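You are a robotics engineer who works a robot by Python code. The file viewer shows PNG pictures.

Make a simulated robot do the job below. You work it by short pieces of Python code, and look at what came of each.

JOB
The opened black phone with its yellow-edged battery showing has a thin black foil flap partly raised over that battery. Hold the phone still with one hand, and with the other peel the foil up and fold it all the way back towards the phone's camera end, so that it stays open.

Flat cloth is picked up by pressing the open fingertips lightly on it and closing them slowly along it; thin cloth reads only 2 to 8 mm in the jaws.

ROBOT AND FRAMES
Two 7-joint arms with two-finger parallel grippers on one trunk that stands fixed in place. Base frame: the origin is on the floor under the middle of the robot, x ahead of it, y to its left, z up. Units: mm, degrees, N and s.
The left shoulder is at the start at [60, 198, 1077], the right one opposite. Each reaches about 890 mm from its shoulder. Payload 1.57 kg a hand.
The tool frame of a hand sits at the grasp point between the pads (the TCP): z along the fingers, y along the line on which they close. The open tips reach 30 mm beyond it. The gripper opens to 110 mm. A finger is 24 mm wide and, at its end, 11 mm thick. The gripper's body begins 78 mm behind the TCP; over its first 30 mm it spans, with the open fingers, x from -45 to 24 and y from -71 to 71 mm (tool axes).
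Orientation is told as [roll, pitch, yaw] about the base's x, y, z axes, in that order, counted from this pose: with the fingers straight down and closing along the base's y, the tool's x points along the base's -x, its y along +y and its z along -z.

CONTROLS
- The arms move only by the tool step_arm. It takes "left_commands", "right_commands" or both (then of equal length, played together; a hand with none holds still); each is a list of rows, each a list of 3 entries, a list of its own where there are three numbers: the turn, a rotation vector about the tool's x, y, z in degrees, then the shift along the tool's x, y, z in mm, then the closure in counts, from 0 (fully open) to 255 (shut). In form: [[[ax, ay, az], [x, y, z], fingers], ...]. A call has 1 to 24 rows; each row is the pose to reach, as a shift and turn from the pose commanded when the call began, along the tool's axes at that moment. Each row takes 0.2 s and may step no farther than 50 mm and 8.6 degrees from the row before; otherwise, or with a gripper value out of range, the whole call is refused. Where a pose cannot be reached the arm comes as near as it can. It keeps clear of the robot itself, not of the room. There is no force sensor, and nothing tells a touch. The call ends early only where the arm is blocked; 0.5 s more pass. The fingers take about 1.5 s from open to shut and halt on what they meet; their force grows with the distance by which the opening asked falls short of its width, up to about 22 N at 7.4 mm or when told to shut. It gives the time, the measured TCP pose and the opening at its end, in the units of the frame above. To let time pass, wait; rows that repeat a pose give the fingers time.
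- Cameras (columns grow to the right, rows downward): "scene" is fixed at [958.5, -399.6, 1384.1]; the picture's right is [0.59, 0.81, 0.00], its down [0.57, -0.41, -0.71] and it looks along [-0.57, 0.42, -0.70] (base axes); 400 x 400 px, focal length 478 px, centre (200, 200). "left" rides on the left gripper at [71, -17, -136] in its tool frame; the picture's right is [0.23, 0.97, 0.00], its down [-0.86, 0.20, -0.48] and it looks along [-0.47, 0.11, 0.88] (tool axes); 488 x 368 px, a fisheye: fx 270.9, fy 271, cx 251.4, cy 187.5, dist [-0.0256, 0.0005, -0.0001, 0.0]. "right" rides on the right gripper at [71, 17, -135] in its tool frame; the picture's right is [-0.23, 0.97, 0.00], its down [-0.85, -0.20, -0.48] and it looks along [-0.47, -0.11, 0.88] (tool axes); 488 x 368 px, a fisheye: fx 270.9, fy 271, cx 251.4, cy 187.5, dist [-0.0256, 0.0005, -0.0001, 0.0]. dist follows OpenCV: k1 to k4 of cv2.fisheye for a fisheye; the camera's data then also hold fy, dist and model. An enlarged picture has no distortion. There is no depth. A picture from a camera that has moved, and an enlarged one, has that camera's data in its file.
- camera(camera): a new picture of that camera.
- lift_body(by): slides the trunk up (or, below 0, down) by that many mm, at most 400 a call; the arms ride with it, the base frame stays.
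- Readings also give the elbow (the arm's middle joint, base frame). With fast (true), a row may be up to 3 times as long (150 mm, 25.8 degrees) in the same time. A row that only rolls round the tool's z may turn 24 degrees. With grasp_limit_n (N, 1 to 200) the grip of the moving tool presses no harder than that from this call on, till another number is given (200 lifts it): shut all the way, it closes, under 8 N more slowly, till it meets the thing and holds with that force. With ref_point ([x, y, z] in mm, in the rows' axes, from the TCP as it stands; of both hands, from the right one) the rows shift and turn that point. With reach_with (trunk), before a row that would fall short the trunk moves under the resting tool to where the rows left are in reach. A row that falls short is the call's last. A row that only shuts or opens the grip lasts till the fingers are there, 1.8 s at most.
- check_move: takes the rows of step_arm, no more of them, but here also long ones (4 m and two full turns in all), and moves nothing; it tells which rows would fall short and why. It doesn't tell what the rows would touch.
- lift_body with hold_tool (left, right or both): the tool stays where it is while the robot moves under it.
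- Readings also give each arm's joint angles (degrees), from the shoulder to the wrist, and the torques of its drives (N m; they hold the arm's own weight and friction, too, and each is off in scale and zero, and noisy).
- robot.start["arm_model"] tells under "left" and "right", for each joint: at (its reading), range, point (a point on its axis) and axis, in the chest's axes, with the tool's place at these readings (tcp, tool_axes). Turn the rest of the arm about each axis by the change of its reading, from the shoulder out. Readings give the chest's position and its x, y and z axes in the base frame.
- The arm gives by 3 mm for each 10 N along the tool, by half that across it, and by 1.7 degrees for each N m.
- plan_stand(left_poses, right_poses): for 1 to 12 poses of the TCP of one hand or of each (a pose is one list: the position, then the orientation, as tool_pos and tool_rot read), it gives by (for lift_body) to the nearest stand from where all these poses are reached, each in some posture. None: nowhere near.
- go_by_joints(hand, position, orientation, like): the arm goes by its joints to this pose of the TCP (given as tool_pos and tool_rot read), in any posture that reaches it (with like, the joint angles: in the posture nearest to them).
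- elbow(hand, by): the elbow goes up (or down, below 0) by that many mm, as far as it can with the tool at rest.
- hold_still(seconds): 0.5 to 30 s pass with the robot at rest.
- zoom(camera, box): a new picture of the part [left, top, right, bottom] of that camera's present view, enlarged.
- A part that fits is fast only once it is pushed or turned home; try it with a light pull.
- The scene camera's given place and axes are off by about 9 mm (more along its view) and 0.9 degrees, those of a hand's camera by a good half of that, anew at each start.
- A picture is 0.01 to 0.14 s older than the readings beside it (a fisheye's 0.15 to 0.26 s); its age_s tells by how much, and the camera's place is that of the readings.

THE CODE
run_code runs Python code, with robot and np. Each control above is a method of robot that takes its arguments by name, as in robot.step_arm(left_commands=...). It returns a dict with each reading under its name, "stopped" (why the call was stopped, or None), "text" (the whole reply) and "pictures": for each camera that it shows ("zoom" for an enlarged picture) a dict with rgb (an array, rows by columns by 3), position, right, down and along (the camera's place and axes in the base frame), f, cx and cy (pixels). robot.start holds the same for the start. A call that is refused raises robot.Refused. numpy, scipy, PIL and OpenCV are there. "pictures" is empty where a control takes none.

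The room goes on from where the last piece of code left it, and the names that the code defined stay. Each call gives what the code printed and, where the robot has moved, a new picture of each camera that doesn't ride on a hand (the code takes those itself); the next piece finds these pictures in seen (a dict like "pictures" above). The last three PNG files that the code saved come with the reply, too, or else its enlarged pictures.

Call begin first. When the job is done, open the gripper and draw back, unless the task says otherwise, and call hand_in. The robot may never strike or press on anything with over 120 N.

Request:
begin()

```text
The code runs in /workdir/runs/start0.
t: 0.0
left_tool_pos: [507.8, 178.7, 1037.7]
left_tool_rot: [0.0, 0.1, 0.0]
left_opening: 110.2
left_joint angles: [-31.9, 20.0, -25.5, 94.2, -12.1, 70.7, 11.9]
left_joint torques: [-5.44, -10.48, 1.88, -6.22, -0.19, 0.0, -0.04]
left_elbow: [186.2, 237.6, 1357.6]
right_tool_pos: [412.5, -206.7, 1042.5]
right_tool_rot: [0.0, 0.2, 0.0]
right_opening: 110.0
right_joint angles: [-2.9, 0.4, 7.4, 114.4, -21.1, 70.2, 18.4]
right_joint torques: [-2.76, -7.51, 2.91, -6.44, -0.04, -0.07, -0.04]
right_elbow: [97.4, -298.3, 1369.2]
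trunk travel left (down, up): [-525.0, 65.0]
chest position: [1.2, -1.0, 1077.1]
chest axes: [[1.0, -0.0002, -0.0014], [0.0002, 1.0, 0.0002], [0.0014, -0.0002, 1.0]]
at 0 s; pictures: scene
```

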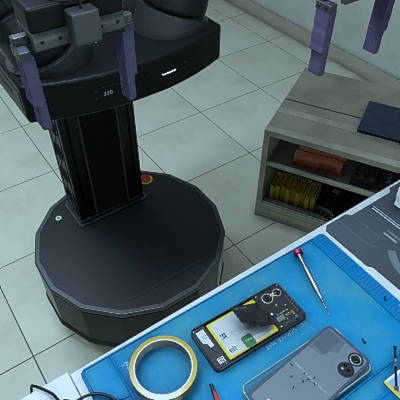

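```python
from PIL import Image
import json
print({k:v for k,v in robot.start.items() if k not in('pictures','text')})
def save(p,n,s=1):
    im=Image.fromarray(p['rgb'])
    if s!=1: im=im.resize((int(im.width*s),int(im.height*s)),Image.LANCZOS)
    im.save(n)
z=robot.zoom(camera='scene',box=[180,260,320,400]); save(z['pictures']['zoom'],'z.png')
print({k:v for k,v in z['pictures']['zoom'].items() if k!='rgb'})
l=robot.camera(camera='left'); r=robot.camera(camera='right')
save(l['pictures']['left'],'l.png',2); save(r['pictures']['right'],'r.png',2)
print({k:v for k,v in l['pictures']['left'].items() if k!='rgb'})
print(z['pictures']['zoom']['rgb'].shape)
```

```text
{'stopped': None, 't': 0.0, 'left_tool_pos': [507.8, 178.7, 1037.7], 'left_tool_rot': [0.0, 0.1, 0.0], 'left_opening': 110.2, 'left_joint angles': [-31.9, 20.0, -25.5, 94.2, -12.1, 70.7, 11.9], 'left_joint torques': [-5.44, -10.48, 1.88, -6.22, -0.19, 0.0, -0.04], 'left_elbow': [186.2, 237.6, 1357.6], 'right_tool_pos': [412.5, -206.7, 1042.5], 'right_tool_rot': [0.0, 0.2, 0.0], 'right_opening': 110.0, 'right_joint angles': [-2.9, 0.4, 7.4, 114.4, -21.1, 70.2, 18.4], 'right_joint torques': [-2.76, -7.51, 2.91, -6.44, -0.04, -0.07, -0.04], 'right_elbow': [97.4, -298.3, 1369.2], 'trunk travel left (down, up)': [-525.0, 65.0], 'chest position': [1.2, -1.0, 1077.1], 'chest axes': [[1.0, -0.0002, -0.0014], [0.0002, 1.0, 0.0002], [0.0014, -0.0002, 1.0]], 'arm_model': {'left': {'at': [-31.95, 20.01, -25.52, 94.18, -12.09, 70.7, 11.89], 'range': [[-129.0, 129.0], [-84.0, 118.0], [-147.0, 147.0], [2.0, 147.0], [-164.0, 164.0], [-81.0, 81.0], [-172.0, 172.0]], 'point': [[58.7, 143.6, -150.3], [58.5, 198.6, 0.3], [85.2, 212.7, 87.6], [181.7, 238.9, 282.0], [293.7, 223.0, 280.1], [504.2, 178.7, 205.3], [504.4, 178.7, 135.3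]], 'axis': [[-0.0013, 0.3431, 0.9393], [0.5295, 0.797, -0.2904], [-0.289, -0.1523, -0.9452], [0.1343, 0.9711, -0.1975], [-0.9243, 0.1946, 0.3284], [0.2061, 0.9785, 0.0003], [-0.0022, 0.0001, 1.0]], 'slides': [False, False, False, False, False, False, False], 'tcp': [504.8, 178.7, -37.7], 'tool_axes': [[-1.0, 0.0001, -0.0022], [0.0001, 1.0, -0.0001], [0.0022, -0.0001, -1.0]]}, 'right': {'at': [-2.89, 0.37, 7.43, 114.42, -21.06, 70.22, 18.4], 'range': [[-129.0, 129.0], [-84.0, 118.0], [-147.0, 147.0], [2.0, 147.0], [-164.0, 164.0], [-81.0, 81.0], [-172.0, 172.0]], 'point': [[58.7, -143.3, -150.2], [58.5, -198.2, 0.4], [59.0, -229.9, 87.2], [95.6, -297.6, 291.8], [206.2, -274.4, 287.4], [409.8, -206.8, 210.7], [409.9, -206.8, 140.7]], 'axis': [[0.0013, 0.3427, -0.9394], [-0.0509, 0.9382, 0.3422], [0.0052, -0.3424, 0.9395], [-0.1797, 0.9239, 0.3377], [0.8936, 0.2969, -0.3368], [-0.3155, 0.9489, -0.0006], [0.0018, 0.0, -1.0]], 'slides': [False, False, False, False, False, False, False], 'tcp': [410.2, -206.8, -32.3], 'tool_axes': [[-1.0, 0.0002, -0.0018], [0.0002, 1.0, 0.0], [0.0018, 0.0, -1.0]]}}}
{'position': array([ 958.5, -399.6, 1384.1]), 'right': array([0.5887, 0.8084, 0.    ]), 'down': array([ 0.5694, -0.4146, -0.7098]), 'along': array([-0.5738,  0.4178, -0.7044]), 'f': 1365.7, 'cx': 57.1, 'cy': -171.4, 'age_s': 0.051}
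{'position': array([ 436.6,  162.3, 1173. ]), 'right': array([-2.268e-01,  9.739e-01,  7.000e-04]), 'down': array([0.8556, 0.199 , 0.4778]), 'along': array([ 0.4651,  0.109 , -0.8785]), 'f': 270.9, 'cx': 251.4, 'cy': 187.5, 'fy': 271.0, 'dist': array([-0.0256,  0.0005, -0.0001,  0.    ]), 'model': 'fisheye', 'age_s': 0.181}
(400, 400, 3)
at 0 s; pictures: z.png, l.png, r.png
```

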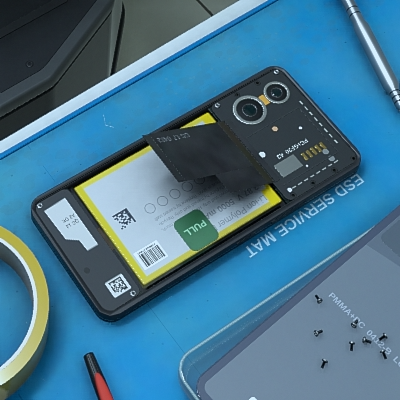

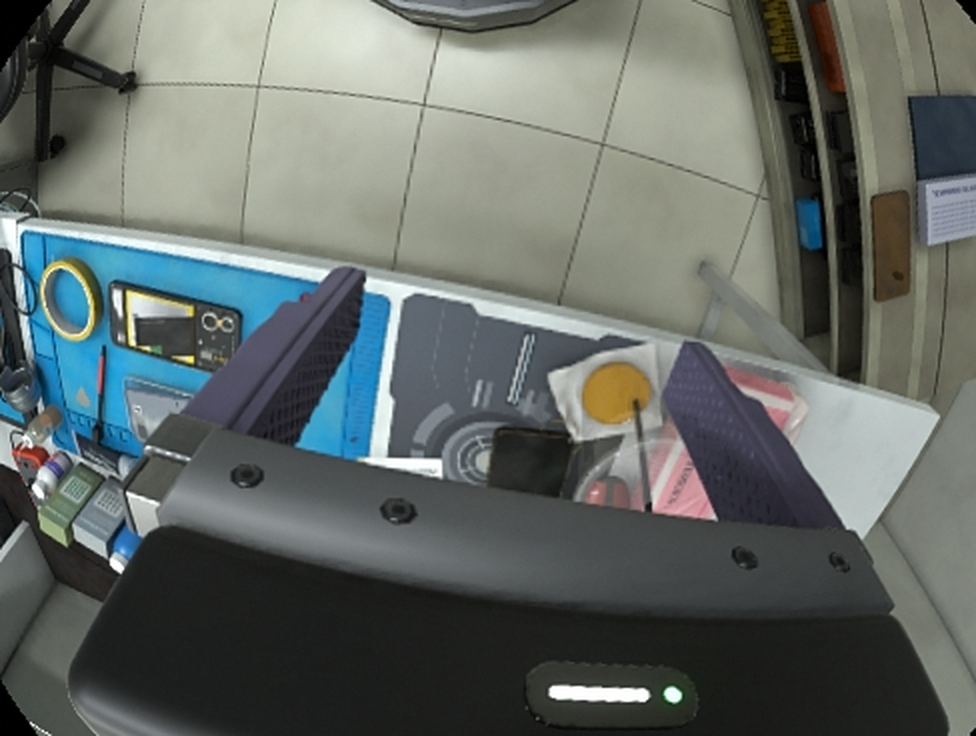

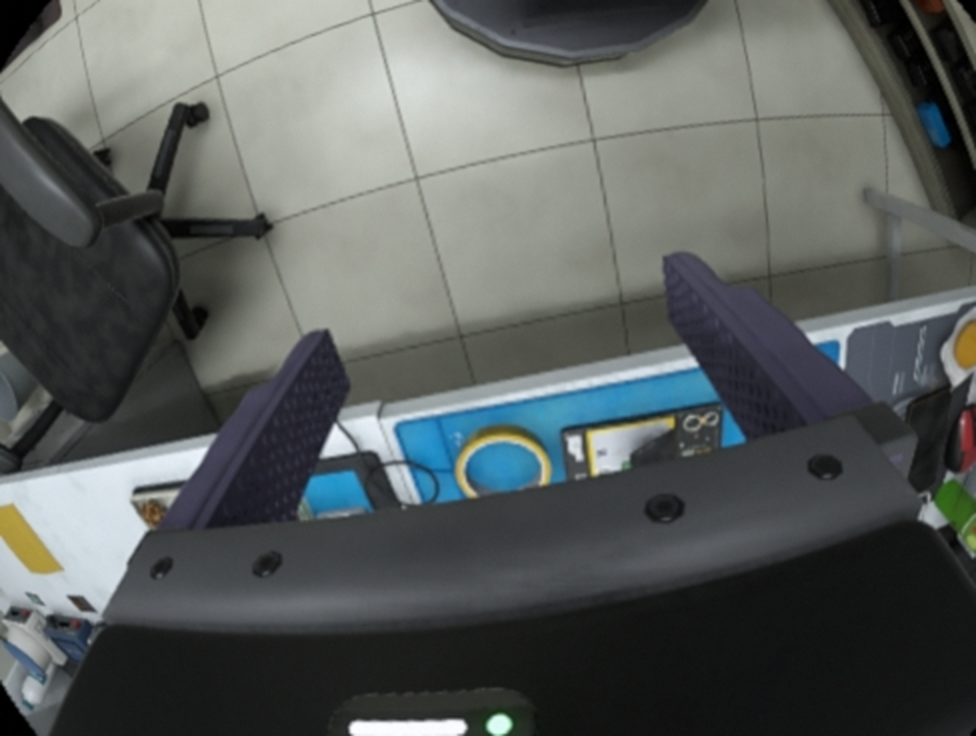

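```python
import cv2
from scipy.spatial.transform import Rotation as Rot
def ray(p,u,v):
    if p.get('model')=='fisheye':
        K=np.array([[p['f'],0,p['cx']],[0,p['fy'],p['cy']],[0,0,1]])
        x,y=cv2.fisheye.undistortPoints(np.array([[[u,v]]],float),K,np.array(p['dist'],float))[0,0]
    else:
        x=(u-p['cx'])/p['f']; y=(v-p['cy'])/p.get('fy',p['f'])
    d=p['right']*x+p['down']*y+p['along']
    return np.array(p['position'],float),d/np.linalg.norm(d)
def proj(p,X):
    d=np.array(X,float)-p['position']; c=np.array([d@p['right'],d@p['down'],d@p['along']])
    if p.get('model')=='fisheye':
        K=np.array([[p['f'],0,p['cx']],[0,p['fy'],p['cy']],[0,0,1]])
        return cv2.fisheye.distortPoints(np.array([[c[:2]/c[2]]]),K,np.array(p['dist'],float))[0,0]
    return np.array([p['cx']+p['f']*c[0]/c[2],p['cy']+p.get('fy',p['f'])*c[1]/c[2]])
def tri(*obs):
    A=np.zeros((3,3));b=np.zeros(3);rs=[]
    for p,u,v in obs:
        o,d=ray(p,u,v);M=np.eye(3)-np.outer(d,d);A+=M;b+=M@o;rs.append((o,M))
    X=np.linalg.solve(A,b)
    return X.round(1),[round(float(np.linalg.norm(M@(X-o))),1) for o,M in rs]
def onz(p,u,v,z):
    o,d=ray(p,u,v);return (o+d*(z-o[2])/d[2]).round(1)
def Z(cam,box,n=None,s=2):
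    p=robot.zoom(camera=cam,box=box)['pictures']['zoom']
    if n: save(p,n,s)
    return p
zs=Z('scene',[185,270,315,400],'zs.png')
zl=Z('left',[40,115,140,215],'zl.png')
zr=Z('right',[270,165,370,265],'zr.png')
print(zs['rgb'].shape,zl['rgb'].shape,zr['rgb'].shape)
```

```text
(400, 400, 3) (488, 488, 3) (488, 488, 3)
at 0 s; pictures: zs.png, zl.png, zr.png
```

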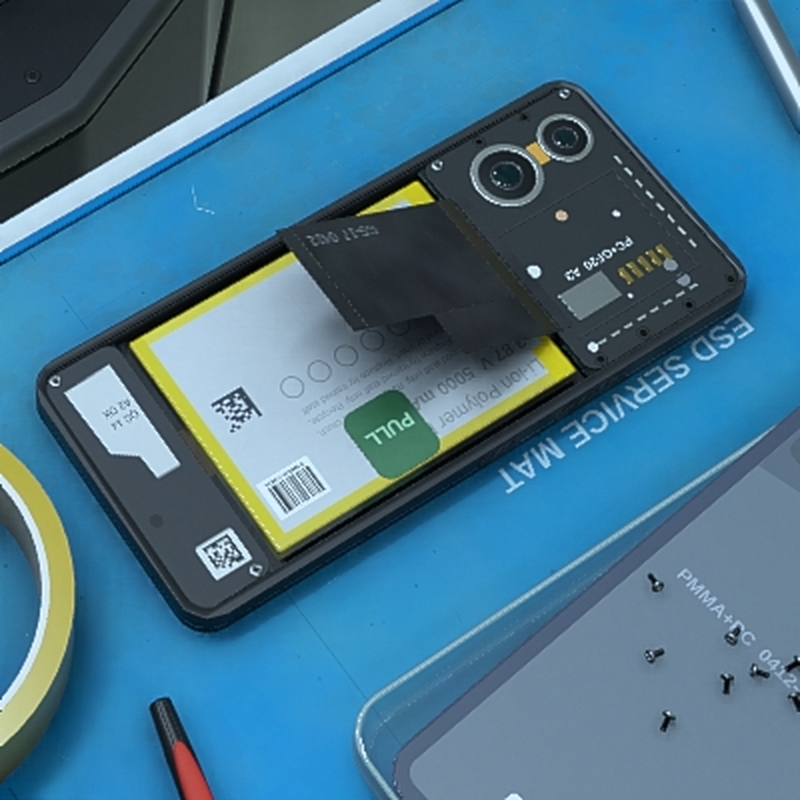

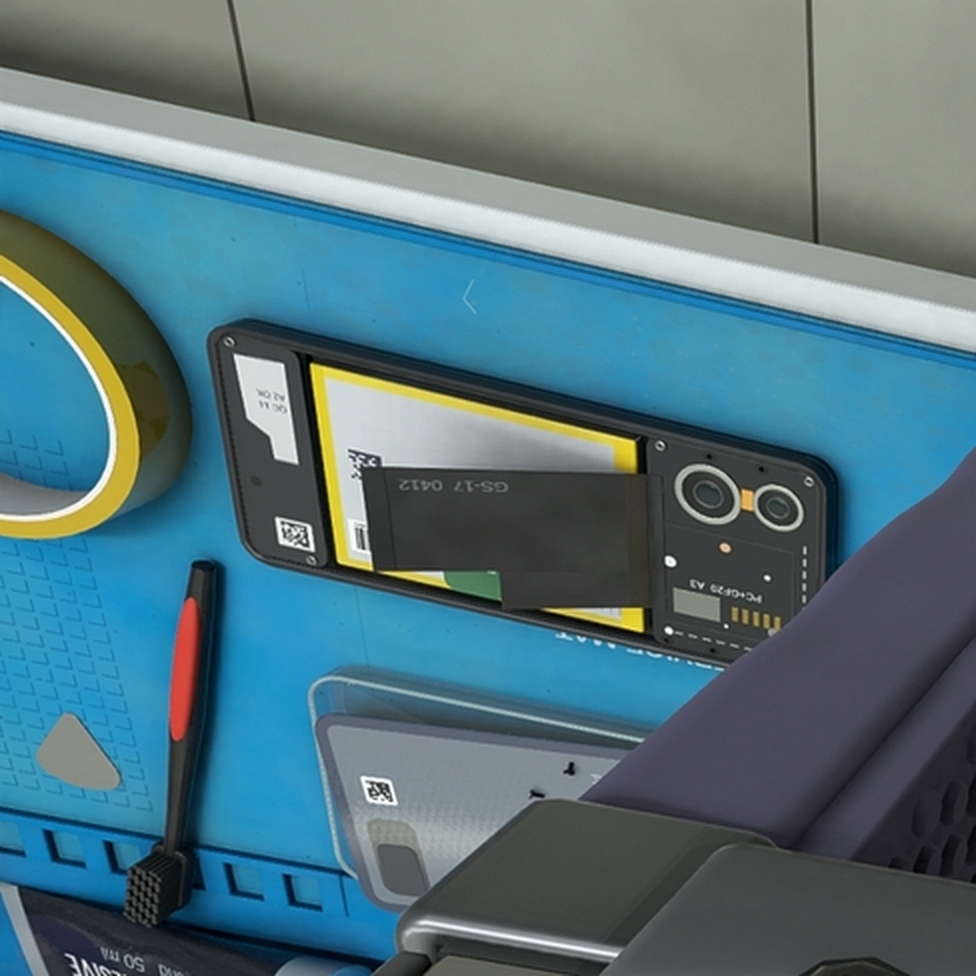

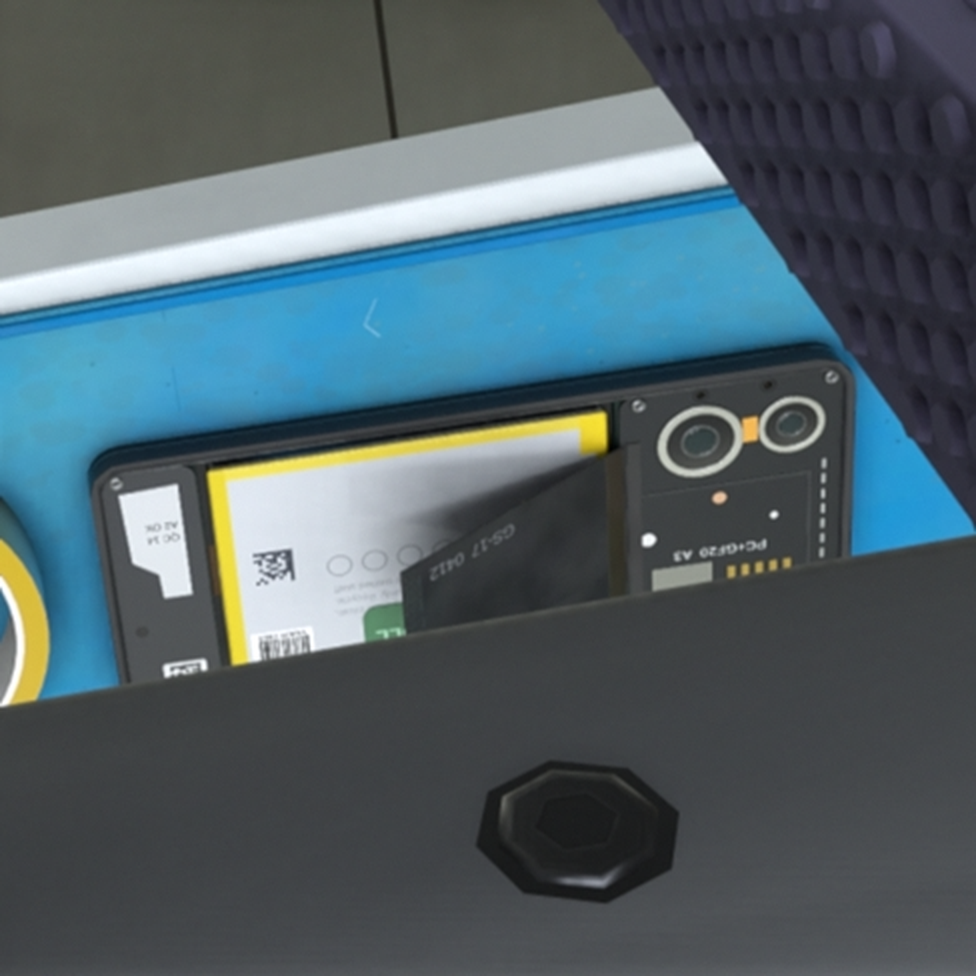

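```python
F={'screwBN':[(55,381),(229,342),(116,484)],
'screwBF':[(256,570),(311,560),None],
'screwMN':[(437,165),(660,446),(639,406)],
'screwTN':[(565,93),(809,482),(832,377)],
'lens1':[(506,176),(708,493),(700,441)],
'lens2':[(564,137),(777,507),(792,424)],
'whitedot':[(534,271),(670,562),(649,540)],
'white2':[(593,346),(668,630),None],
'orange':[(561,216),(725,547),(719,497)],
'tipN':[(277,230),(362,467),(400,569)],
'tipF':[(353,331),(374,571),None],
'notch_in':[(435,315),(499,571),None],
'notch_out':[(465,360),(503,609),None],
'hingeN':[(442,201),(628,473),(607,452)],
'batBN':[(130,343),(310,363),(208,470)],
'batBF':[(281,556),(336,566),None],
'mark':[(193,203),(464,298),(364,324)],
}
for k,o in F.items():
    obs=[(p,q[0]/2,q[1]/2) for p,q in zip((zs,zl,zr),o) if q]
    print(k,*tri(*obs), tri(*obs[1:])[0] if len(obs)==3 else '')
```

```text
screwBN [ 654.6 -195.   743.7] [4.5, 1.9, 2.9] [ 653.8 -197.5  742.9]
screwBF [ 721.3 -183.9  744.3] [3.0, 3.0] 
screwMN [660.9 -79.8 743.1] [5.2, 3.9, 1.8] [657.2 -81.6 746. ]
screwTN [663.2 -38.2 742.8] [5.6, 4.6, 1.7] [658.6 -40.2 746.8]
lens1 [673.5 -67.4 742.6] [5.2, 4.2, 1.5] [669.2 -69.1 746.2]
lens2 [673.4 -47.6 743. ] [5.4, 4.5, 1.5] [668.6 -49.3 747.2]
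whitedot [698.8 -80.1 742.4] [4.9, 3.8, 1.6] [694.9 -81.7 745.3]
white2 [723.4 -82.3 743.4] [4.2, 4.2] 
orange [690.5 -63.9 742. ] [5.2, 4.2, 1.5] [686.1 -65.5 745.5]
tipN [ 667.6 -139.6  775.6] [5.2, 3.1, 2.5] [ 665.4 -141.6  776.5]
tipF [ 700.  -140.8  776.9] [3.6, 3.6] 
notch_in [ 701.8 -116.6  762.7] [4.3, 4.3] 
notch_out [ 714.9 -118.   761.5] [4.0, 4.0] 
hingeN [670.5 -87.7 745.3] [6.0, 4.3, 2.3] [666.6 -89.8 748. ]
batBN [ 656.3 -174.3  743.1] [4.9, 2.4, 2.9] [ 655.  -176.6  742.8]
batBF [ 721.9 -177.1  744.1] [3.0, 3.0] 
mark [ 630.4 -134.7  736.3] [4.8, 2.5, 2.7] [ 628.8 -136.9  736.4]
at 0 s; pictures: none, as the robot has not moved
```

```python
R0=np.diag([-1.,1,-1])
def RM(rpy): return Rot.from_euler('xyz',rpy,degrees=True).as_matrix()@R0
def RPY(R): return Rot.from_matrix(R@R0).as_euler('xyz',degrees=True)
def aim(az,el,spin):
    # fingers point to azimuth az, el degrees below horizontal; spin about tool z
    return RM([0,-(90-el),az])@Rot.from_euler('z',spin,degrees=True).as_matrix()
S=robot.start
cmd={h:[np.array(S[h+'_tool_pos'],float),RM(S[h+'_tool_rot']),0] for h in('left','right')}
last=S
def P(p,R): return [*map(float,p),*map(float,RPY(R))]
def tryp(h,p,R):
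    try:
        r=robot.plan_stand(**{h+'_poses':[P(p,R)]}); return r['text'].replace('\n',' | ')[:200]
    except robot.Refused as e: return 'REF '+str(e)
for roll in (0,10,20,30):
  for pit in (0,-4):
    for yaw in(90,-90):
      R=Rot.from_euler('y',pit,degrees=True).as_matrix()@Rot.from_euler('x',roll,degrees=True).as_matrix()@RM([0,0,yaw])
      print(roll,pit,yaw,tryp('right',np.array([688,-185,738])-30*R[:,2],R))
for az in (0,-15,-30):
  for el in (25,35,45,60):
    for sp in (0,90,-90):
      R=aim(az,el,sp); print('L',az,el,sp,tryp('left',np.array([685,-145,755])-30*R[:,2]-(60*aim(az,el,0)[:,0] if sp else 0),R))
```

```text
0 0 90 by: None
0 0 -90 by: None
0 -4 90 by: 0.0
0 -4 -90 by: 0.0
10 0 90 by: None
10 0 -90 by: None
10 -4 90 by: 0.0
10 -4 -90 by: 0.0
20 0 90 by: None
20 0 -90 by: None
20 -4 90 by: None
20 -4 -90 by: None
30 0 90 by: None
30 0 -90 by: None
30 -4 90 by: None
30 -4 -90 by: None
L 0 25 0 by: 0.0
L 0 25 90 by: 0.0
L 0 25 -90 by: 0.0
L 0 35 0 by: 0.0
L 0 35 90 by: -100.0
L 0 35 -90 by: -100.0
L 0 45 0 by: -100.0
L 0 45 90 by: -100.0
L 0 45 -90 by: -100.0
L 0 60 0 by: -100.0
L 0 60 90 by: None
L 0 60 -90 by: None
L -15 25 0 by: 0.0
L -15 25 90 by: 0.0
L -15 25 -90 by: 0.0
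L -15 35 0 by: -100.0
L -15 35 90 by: -100.0
L -15 35 -90 by: -100.0
L -15 45 0 by: -100.0
L -15 45 90 by: -100.0
L -15 45 -90 by: -100.0
L -15 60 0 by: -100.0
L -15 60 90 by: None
L -15 60 -90 by: None
L -30 25 0 by: 0.0
L -30 25 90 by: 0.0
L -30 25 -90 by: 0.0
L -30 35 0 by: 0.0
L -30 35 90 by: -100.0
L -30 35 -90 by: -100.0
L -30 45 0 by: -100.0
L -30 45 90 by: -100.0
L -30 45 -90 by: -100.0
L -30 60 0 by: -100.0
L -30 60 90 by: None
L -30 60 -90 by: None
at 0 s; pictures: scene
```

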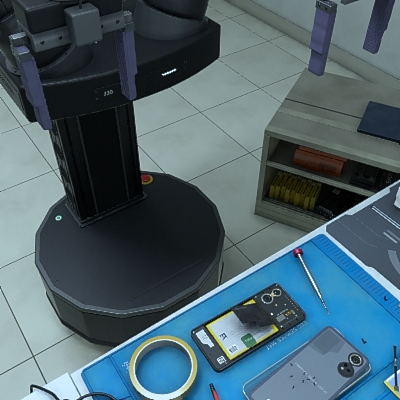

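```python
def show(r,hs=('left','right')):
    for h in hs: print(h,r[h+'_tool_pos'],r[h+'_tool_rot'],'open',r[h+'_opening'],'q',r[h+'_joint angles'],'tq',r[h+'_joint torques'])
    print('t',r['t'],'stopped',r['stopped'],'chest',r.get('chest position'))
def sync(r,hs=('left','right')):
    for h in hs: cmd[h][0]=np.array(r[h+'_tool_pos'],float); cmd[h][1]=RM(r[h+'_tool_rot'])
def rows_for(h,way,g):
    p0,Ra,_=cmd[h]
    return [[list(map(float,Rot.from_matrix(Ra.T@R).as_rotvec(degrees=True))),list(map(float,Ra.T@(np.array(p)-p0))),int(g)] for p,R in way]
def interp(p0,Ra,p1,Rb,mm=25,dg=6):
    rv=Rot.from_matrix(Ra.T@Rb).as_rotvec()
    n=max(1,int(np.ceil(max(np.linalg.norm(p1-p0)/mm,np.degrees(np.linalg.norm(rv))/dg))))
    return [(p0+(p1-p0)*i/n,Ra@Rot.from_rotvec(rv*i/n).as_matrix()) for i in range(1,n+1)]
def play(h,way,g=None,quiet=False,**kw):
    global last
    if g is None: g=cmd[h][2]
    for i in range(0,len(way),24):
        w=way[i:i+24]
        r=robot.step_arm(**{h+'_commands':rows_for(h,w,g)},**kw); last=r
        cmd[h]=[np.array(w[-1][0],float),w[-1][1],g]
        if r['stopped']:
            print('STOP',r['text']); sync(r,(h,)); break
    if not quiet:
        show(r,(h,)); print('  err',(np.array(r[h+'_tool_pos'])-cmd[h][0]).round(1),Rot.from_matrix(RM(r[h+'_tool_rot'])@cmd[h][1].T).as_rotvec(degrees=True).round(2))
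    return r
def move(h,p,R=None,g=None,mm=25,dg=6,**kw):
    if R is None: R=cmd[h][1]
    return play(h,interp(cmd[h][0],cmd[h][1],np.array(p,float),R,mm,dg),g,**kw)
def check(h,p,R):
    return robot.check_move(**{h+'_commands':rows_for(h,[(np.array(p,float),R)],cmd[h][2])})['text']
r=robot.lift_body(by=-100); show(r); sync(r)
R=aim(-15,55,0)
print(check('left',[640,-70,860],R))
```

```text
left [508.4, 178.5, 938.8] [0.0, 0.2, 0.0] open 110.2 q [-31.7, 20.1, -25.3, 94.2, -12.2, 70.6, 11.9] tq [-4.65, -9.84, 1.48, -5.83, -0.1, -0.12, -0.06]
right [413.5, -207.5, 942.2] [0.0, 0.2, 0.0] open 110.0 q [-5.1, 0.5, 5.1, 114.5, -21.1, 70.0, 18.4] tq [-2.47, -7.09, 2.71, -6.26, -0.09, -0.16, -0.04]
t 1.8 stopped None chest [1.4, 0.0, 977.3]
every row is in reach
at 2 s; pictures: scene
```

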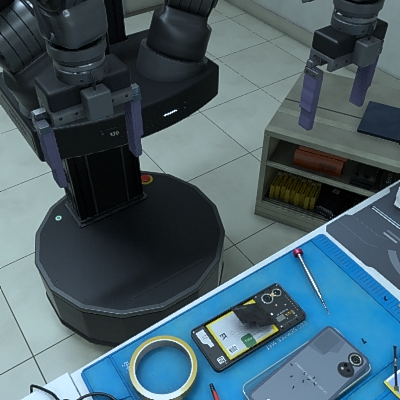

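```python
move('left',[640,-70,860],aim(-15,55,0),mm=35)
l=robot.camera(camera='left')['pictures']['left']; save(l,'l.png',2)
def ZA(cam,X,half,n=None,s=2):
    p=robot.camera(camera=cam)['pictures'][cam]
    u,v=proj(p,X); H,W=p['rgb'].shape[:2]
    u=np.clip(u,half,W-half); v=np.clip(v,half,H-half)
    z=Z(cam,[int(u-half),int(v-half),int(u-half)+2*half,int(v-half)+2*half],n,s)
    z['reading']=last
    return z
a1=ZA('left',[688,-115,745],95,'a1.png')
```

```text
left [639.1, -69.6, 856.8] [-0.1, -35.0, -15.2] open 110.2 q [-45.3, 45.7, -22.7, 90.3, -22.2, 22.9, 30.1] tq [-5.6, -15.79, 0.52, -6.38, -0.34, -0.77, -0.06]
t 4.6 stopped None chest [1.6, -0.5, 977.3]
  err [-0.9  0.4 -3.2] [-0.08  0.02 -0.26]
at 5 s; pictures: scene, l.png, a1.png
```

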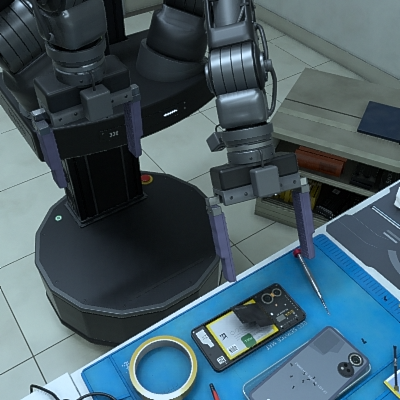

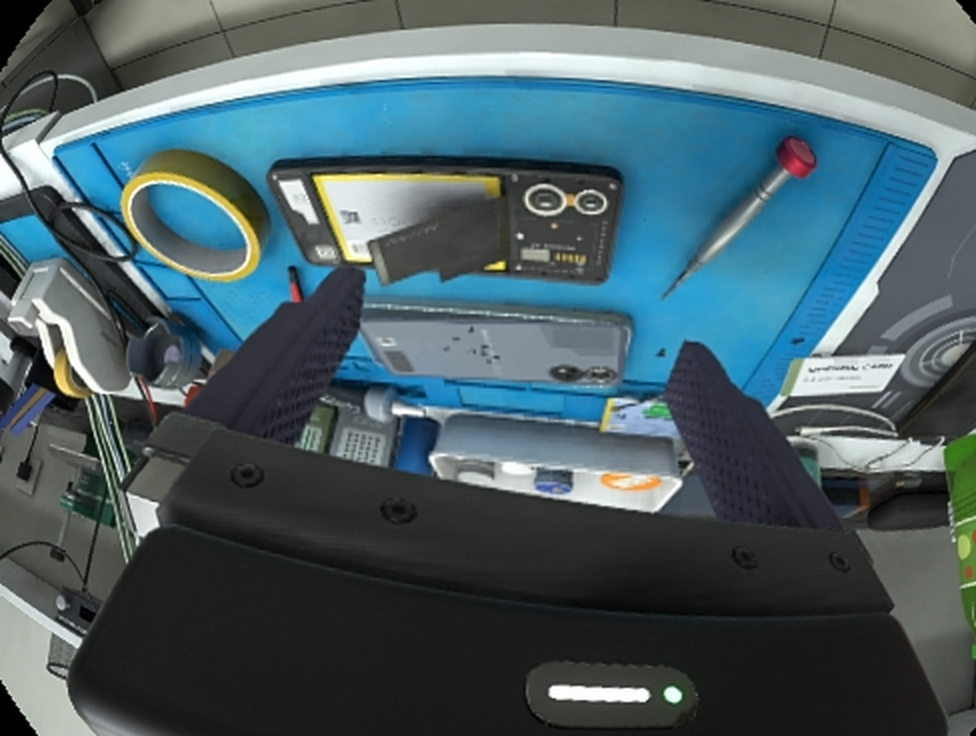

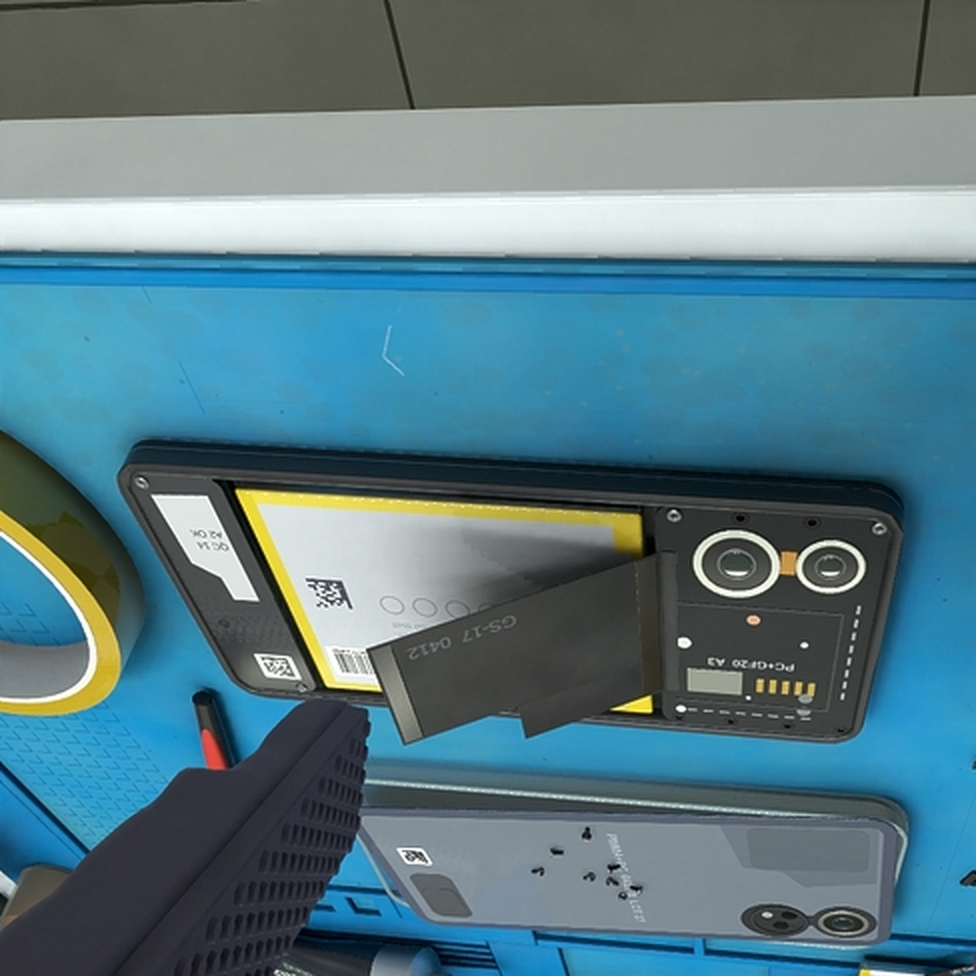

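```python
move('right',[480,-300,942],aim(15,70,0),mm=35)
move('left',[660,-150,870],aim(-30,55,-40),mm=35)
a2=ZA('left',[688,-115,745],95,'a2.png')
move('left',[660,-90,850],aim(-10,50,50),mm=35)
a3=ZA('left',[688,-115,745],95,'a3.png')
move('left',[630,-110,815],aim(-10,38,0),mm=35)
a4=ZA('left',[688,-115,745],100,'a4.png')
```

```text
right [478.2, -300.5, 941.3] [0.0, -20.2, 14.8] open 110.0 q [2.6, -4.3, -5.4, 115.5, -15.5, 47.9, -18.1] tq [-2.97, -6.83, 2.98, -7.09, 0.11, -0.46, -0.06]
t 6.2 stopped None chest [1.0, -1.2, 979.2]
  err [-1.8 -0.5 -0.7] [ 0.05 -0.19 -0.2 ]
left [657.0, -151.1, 869.7] [-24.3, -26.0, 15.8] open 110.2 q [-42.0, 53.9, -16.9, 73.4, -7.1, 29.5, 45.0] tq [-5.9, -18.1, 0.82, -6.58, -0.17, -0.87, -0.03]
t 7.6 stopped None chest [1.1, -1.4, 979.2]
  err [-3.  -1.1 -0.3] [-0.08  0.05  0.08]
left [657.8, -91.3, 850.3] [33.1, -24.2, -67.5] open 110.2 q [-46.6, 50.6, -22.0, 87.0, -39.9, 21.4, 3.6] tq [-5.62, -16.08, 0.43, -6.58, -0.34, -0.45, 0.03]
t 10.7 stopped None chest [1.0, -1.3, 979.2]
  err [-2.2 -1.3  0.3] [ 0.32 -0.23 -0.08]
left [628.5, -108.9, 815.3] [0.4, -52.0, -10.1] open 110.2 q [-73.6, 67.6, -51.7, 100.5, -11.7, -4.3, 52.0] tq [-5.23, -14.45, -5.11, -4.42, -0.06, -0.75, 0.03]
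t 12.8 stopped None chest [0.3, -1.6, 978.2]
  err [-1.5  1.1  0.3] [ 0.24 -0.04  0.22]
at 13 s; pictures: scene, a2.png, a3.png, a4.png
```

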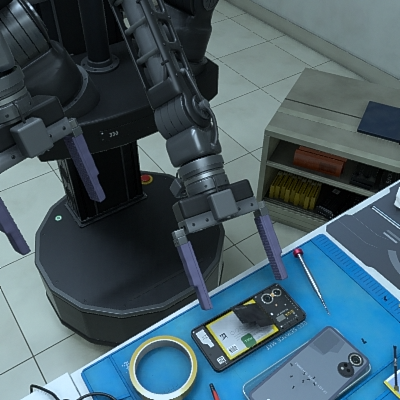

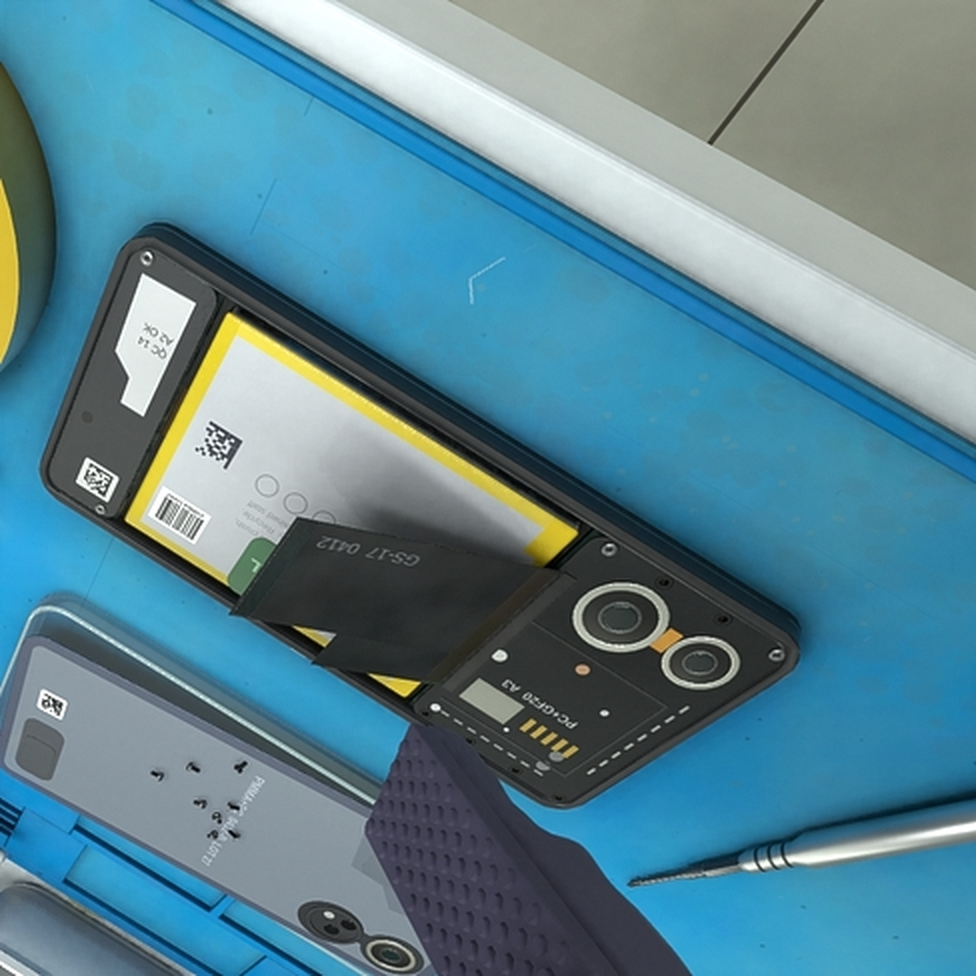

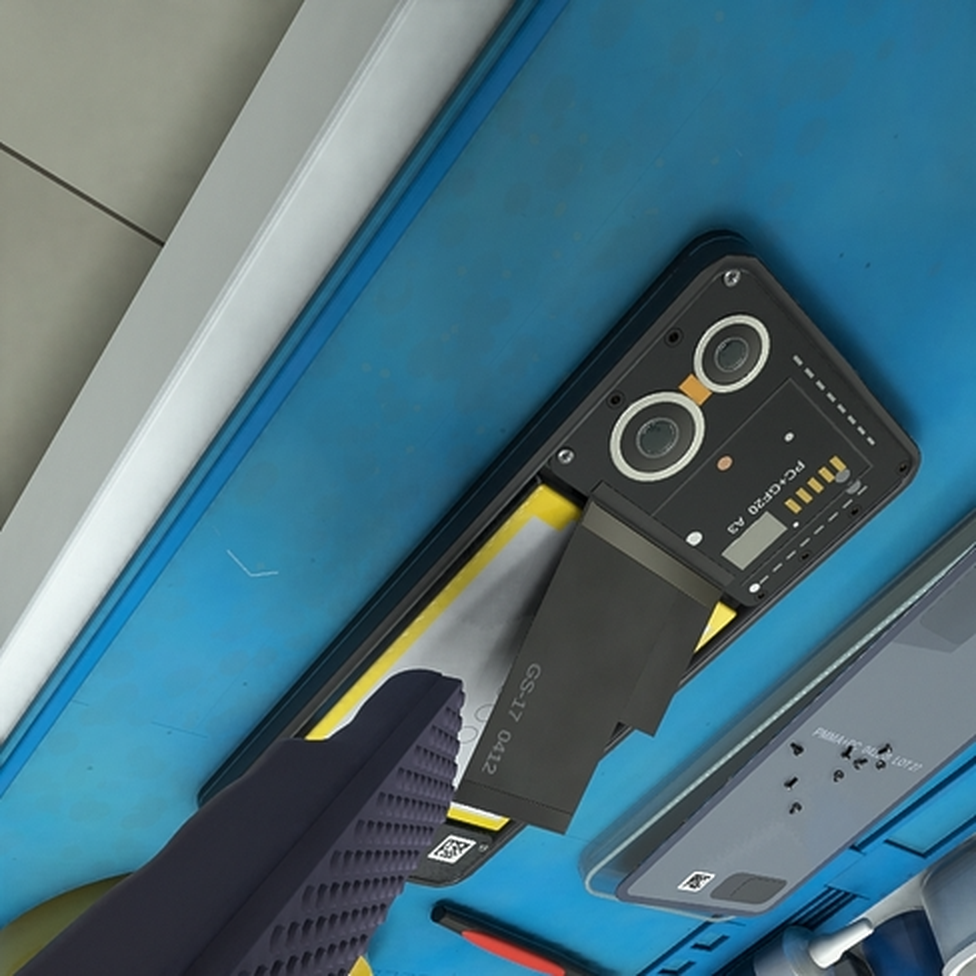

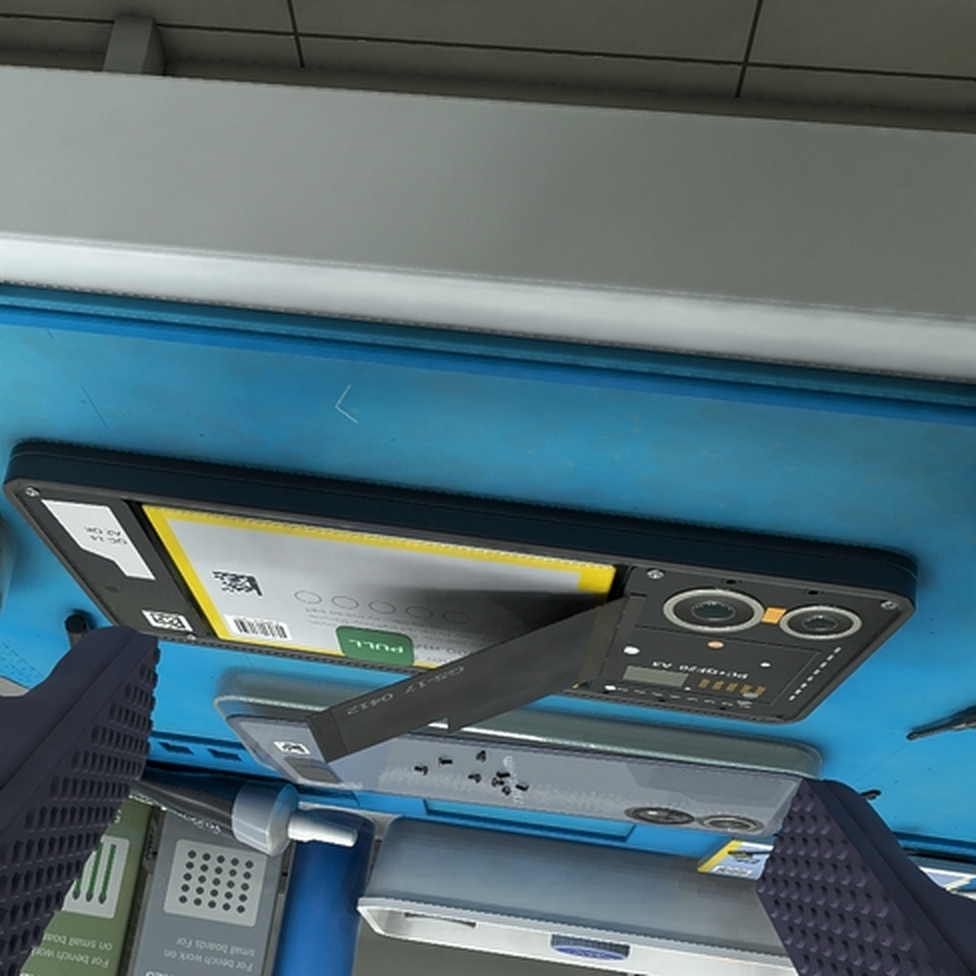

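```python
from scipy.optimize import least_squares
OBS=[] # (cam,pic,name,u,v) in 2x px
for k,o in F.items():
    for c,p,q in zip(('scene','left','right'),(zs,zl,zr),o):
        if q: OBS.append((c,p,k,*q))
def add(c,p,d):
    for k,q in d.items(): OBS.append((c,p,k,*q))
add('left',a1,dict(screwBN=(141,483),screwBF=(302,688),screwMN=(674,516),screwTN=(879,528),whitedot=(684,643),white2=(681,709),orange=(753,621),tipN=(367,649),tipF=(405,745),notch_out=(526,739),batBN=(235,489),mark=(383,357),hingeN=(637,558),lens1=(736,565),lens2=(830,567)))
add('left',a2,dict(screwBN=(147,258),screwBF=(100,510),screwMN=(609,550),screwTN=(776,654),whitedot=(500,655),white2=(436,708),orange=(582,670),tipN=(296,517),tipF=(229,614),notch_in=(335,635),notch_out=(311,664),batBN=(229,312),batBF=(124,522),mark=(470,279),lens1=(620,618),lens2=(700,663)))
add('left',a3,dict(screwBF=(483,848),screwMN=(566,456),screwTN=(732,277),whitedot=(694,539),white2=(754,588),orange=(725,463),tipN=(453,802),tipF=(565,834),notch_in=(620,724),notch_out=(655,737),mark=(249,575),lens1=(656,437),lens2=(732,353),hingeN=(581,521)))
add('left',a4,dict(screwBN=(32,492),screwBF=(192,637),screwMN=(655,574),screwTN=(889,605),whitedot=(632,650),white2=(611,688),orange=(716,645),tipN=(305,715),tipF=(329,762),notch_out=(448,731),batBN=(143,505),mark=(336,406),lens1=(712,610),lens2=(820,622)))
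CAL={c:np.zeros(6) for c in('scene','left','right')}
def corr(p,c,x=None):
    x=CAL[c] if x is None else x
    A=np.stack([p['right'],p['down'],p['along']],1)
    A2=A@Rot.from_rotvec(np.radians(x[3:])).as_matrix()
    q=dict(p); q['position']=p['position']+A@x[:3]; q['right'],q['down'],q['along']=A2.T
    return q
def bundle():
    global PT
    names=sorted({o[2] for o in OBS})
    X0=[tri(*[(o[1],o[3]/2,o[4]/2) for o in OBS if o[2]==n])[0] for n in names]
    cams=['scene','left','right']
    def res(x):
        out=[]
        for c,p,n,u,v in OBS:
            i=cams.index(c); q=corr(p,c,x[6*i:6*i+6]); j=names.index(n)
            out+=list((proj(q,x[18+3*j:21+3*j])*2-[u,v])/2.0)
        for i,s in enumerate((1,.55,.55)):
            out+=list(x[6*i:6*i+3]/(6*s))+list(x[6*i+3:6*i+6]/(0.55*s))
        return np.array(out)
    s=least_squares(res,np.r_[np.zeros(18),np.ravel(X0)],loss='soft_l1')
    for i,c in enumerate(cams): CAL[c]=s.x[6*i:6*i+6]; print(c,CAL[c].round(2))
    PT={n:s.x[18+3*j:21+3*j] for j,n in enumerate(names)}
    for n in names: print(n,PT[n].round(1))
    e=res(s.x)[:-18].reshape(-1,2)*2; print('rms px',np.sqrt((e**2).mean()),[(OBS[i][0],OBS[i][2],e[i].round(1)) for i in np.where(np.abs(e).max(1)>5)[0]])
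bundle()
```

```text
scene [-11.87 -19.83  17.87  -0.25  -0.41  -0.4 ]
left [-6.71  6.68 -9.03  0.87 -0.33  0.8 ]
right [-0.15  1.75 -3.5  -0.09 -0.02 -0.43]
batBF [ 703.1 -180.1  764.6]
batBN [ 640.9 -176.9  765.8]
hingeN [654.1 -93.  767.5]
lens1 [657.  -73.2 764.4]
lens2 [657.1 -53.5 764.4]
mark [ 616.1 -138.9  757.8]
notch_in [ 683.9 -121.8  783.3]
notch_out [ 696.3 -122.2  782.6]
orange [673.4 -69.5 764. ]
screwBF [ 702.9 -186.6  765.3]
screwBN [ 639.2 -196.9  766.6]
screwMN [644.9 -85.4 764.6]
screwTN [647.2 -44.7 764. ]
tipF [ 682.3 -144.7  797.1]
tipN [ 651.7 -143.3  797.1]
white2 [704.4 -87.4 764.6]
whitedot [681.2 -85.3 764.4]
rms px 4.293847089035539 [('left', 'screwBN', array([-5.5,  1.7])), ('left', 'screwTN', array([ 6.1, -1.3])), ('left', 'lens2', array([ 6.3, -0.2])), ('left', 'screwBN', array([-9.9, -0.4])), ('left', 'screwBF', array([-7.7, -4. ])), ('left', 'screwMN', array([-11.6, -10.4])), ('left', 'screwTN', array([-11.4, -12.3])), ('left', 'whitedot', array([-9.4, -9.3])), ('left', 'white2', array([-8.7, -8.8])), ('left', 'orange', array([ -9.8, -11.4])), ('left', 'tipN', array([-8.6, -6.4])), ('left', 'tipF', array([-8.2, -6.5])), ('left', 'notch_out', array([-8.3, -7.9])), ('left', 'batBN', array([-9.6, -1.3])), ('left', 'mark', array([-12. ,  -6.6])), ('left', 'hingeN', array([-9.3, -7. ])), ('left', 'lens1', array([-11.3, -12.1])), ('left', 'lens2', array([-10.6, -12.2])), ('left', 'tipN', array([7.8, 0.7])), ('left', 'tipF', array([5.3, 1.2])), ('left', 'mark', array([8. , 8.5])), ('left', 'screwBN', array([ 7.7, -4.1])), ('left', 'screwBF', array([-0.3, -7.1])), ('left', 'tipN', array([ 7.1, -0.6])), ('left', 'batBN', array([ 8.9, -2. ])), ('left', 'mark', array([15.2,  0.3]))]
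at 13 s; pictures: none, as the robot has not moved
```

```python
for p in (zl,a1,a2,a3,a4):
    rd=p.get('reading',S); Rt=RM(rd['left_tool_rot'])
    print((Rt.T@(p['position']-rd['left_tool_pos'])).round(1),(Rt.T@p['right']).round(3),(Rt.T@p['along']).round(3),p['f'],p['cx'],p['cy'],p['age_s'])
r=robot.hold_still(seconds=1); last=r; show(r)
a5=ZA('left',[688,-115,745],100,'a5.png')
g=lambda p:cv2.cvtColor(p['rgb'],cv2.COLOR_RGB2GRAY).astype(np.float32)
print(cv2.phaseCorrelate(g(a4)[:300],g(a5)[:300]),a5['position'],a4['position'],a5['cx'],a4['cx'],a5['cy'],a4['cy'],a5['along'],a4['along'])
```

```text
[  71.4  -16.4 -135.2] [ 0.227  0.974 -0.   ] [-0.467  0.109  0.878] 792.4 835.9 334.4 0.181
[  72.   -16.1 -136.2] [ 0.228  0.974 -0.001] [-0.465  0.11   0.879] 533.4 323.9 461.0 0.19
[  70.7  -15.9 -134.1] [ 0.228  0.974 -0.002] [-0.464  0.111  0.879] 506.2 28.2 395.3 0.19
[  73.1  -16.2 -136.5] [0.229 0.973 0.001] [-0.465  0.108  0.879] 528.6 369.8 445.4 0.206
[  70.8  -16.2 -135.7] [0.226 0.974 0.003] [-0.468  0.105  0.877] 527.5 217.2 423.6 0.205
left [628.4, -109.0, 815.0] [0.5, -52.1, -10.6] open 110.2 q [-73.6, 67.7, -51.7, 100.4, -11.8, -4.3, 51.9] tq [-5.09, -14.96, -5.2, -4.71, -0.12, -0.71, -0.01]
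right [478.4, -300.6, 941.4] [0.1, -20.1, 14.8] open 110.0 q [2.5, -4.1, -5.4, 115.3, -15.4, 48.1, -18.1] tq [-2.53, -7.29, 3.01, -6.74, 0.06, -0.53, -0.04]
t 13.8 stopped None chest [0.4, -1.4, 978.2]
((5.871827421204387, -1.411929888557637), 0.30618316258748374) [477.4 -98.9 842.5] [477.4 -99.4 843. ] 220.1 217.2 423.3 423.6 [ 0.983  -0.063  -0.1719] [ 0.9833 -0.0619 -0.1709]
at 14 s; pictures: scene, a5.png
```

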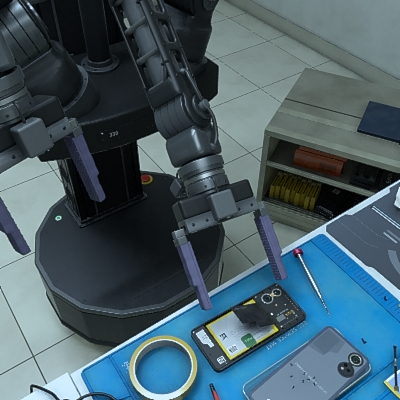

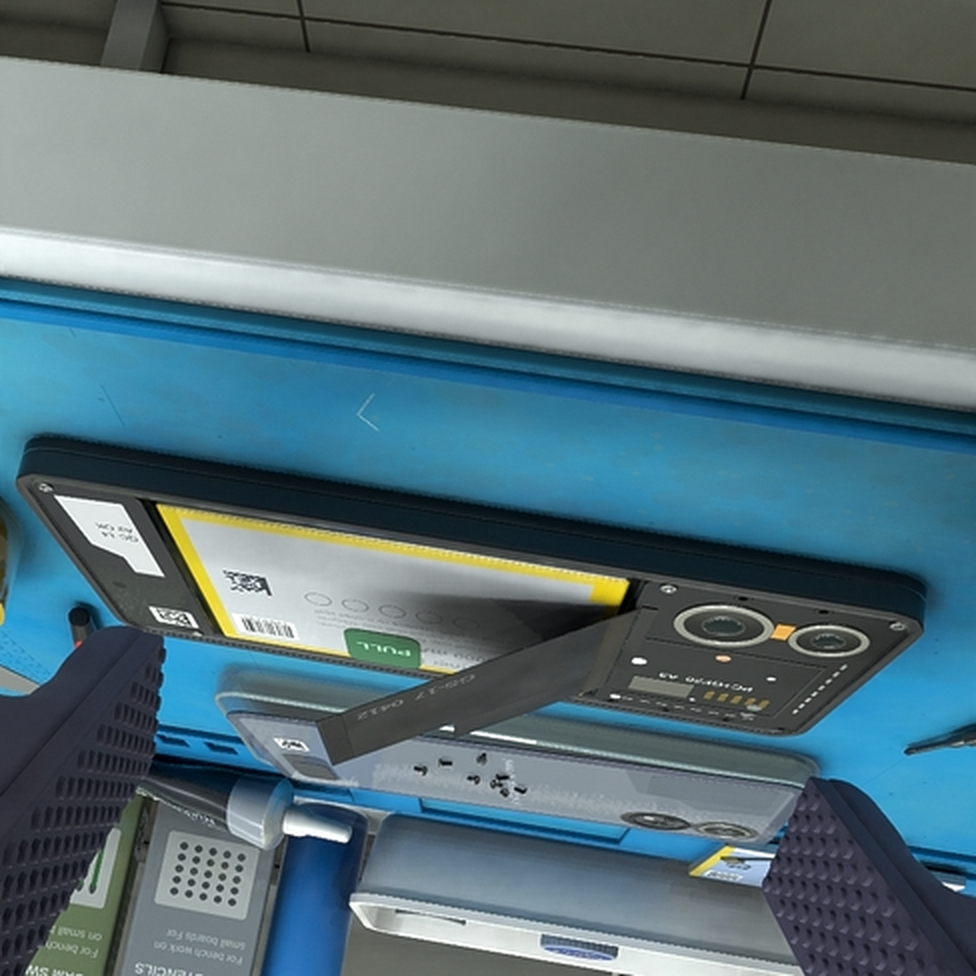

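```python
def settle(s=1.0):
    global last
    last=robot.hold_still(seconds=s); return last
V=[a5]
for i,(p,R) in enumerate([([660,-90,850],aim(-10,50,50)),([640,-70,860],aim(-15,55,0)),([660,-150,870],aim(-30,55,-40)),([650,-130,830],aim(-25,45,-80)),([640,-140,900],aim(-20,62,0))]):
    move('left',p,R,mm=35,quiet=True); settle(); show(last,('left',))
    V.append(ZA('left',[688,-115,745],100))
def rect(p,z,x0=630,x1=745,y0=-215,y1=-15,s=5):
    xs=np.arange(x0,x1,1/s); ys=np.arange(y0,y1,1/s)
    X,Y=np.meshgrid(xs,ys,indexing='ij'); D=np.stack([X,Y,np.full_like(X,z)],-1)-p['position']
    a=D@p['along']; u=p['cx']+p['f']*(D@p['right'])/a; v=p['cy']+p.get('fy',p['f'])*(D@p['down'])/a
    return cv2.remap(p['rgb'],u.astype(np.float32),v.astype(np.float32),cv2.INTER_CUBIC)
ims=[rect(p,745) for p in V]
Image.fromarray(np.vstack([np.hstack(ims[i:i+2]) for i in(0,2,4)])).save('rect.png')
```

```text
left [659.4, -90.6, 850.1] [33.0, -24.5, -67.4] open 110.2 q [-46.1, 50.6, -21.6, 86.7, -40.4, 21.4, 3.8] tq [-6.08, -16.35, -0.13, -6.61, -0.46, -0.53, 0.04]
t 16.9 stopped None chest [1.2, 0.5, 978.2]
left [638.4, -69.3, 859.8] [0.2, -35.2, -15.3] open 110.2 q [-45.8, 45.5, -23.2, 90.2, -21.9, 23.3, 29.8] tq [-6.04, -15.4, 0.5, -6.72, -0.36, -0.71, -0.01]
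t 19.8 stopped None chest [1.2, 0.5, 978.2]
left [660.5, -149.0, 868.1] [-24.4, -26.3, 15.7] open 110.2 q [-41.8, 54.0, -17.1, 73.4, -6.7, 29.0, 44.4] tq [-6.44, -17.76, 0.71, -6.99, -0.19, -0.77, -0.03]
t 22.3 stopped None chest [1.3, 0.4, 978.2]
left [650.9, -130.4, 831.1] [-44.6, -7.2, 57.9] open 110.2 q [-51.6, 54.4, -29.9, 90.8, 11.2, 4.8, 77.3] tq [-5.95, -16.24, -0.96, -6.5, -0.17, -0.98, 0.01]
t 25.4 stopped None chest [1.2, 0.4, 978.2]
left [638.3, -139.6, 900.4] [0.0, -28.1, -20.1] open 110.2 q [-43.0, 52.6, -14.1, 68.2, -16.2, 44.7, 21.2] tq [-6.31, -17.61, 0.94, -7.0, -0.31, -0.64, -0.02]
t 29.4 stopped None chest [1.3, 0.4, 978.2]
at 29 s; pictures: scene, rect.png
```

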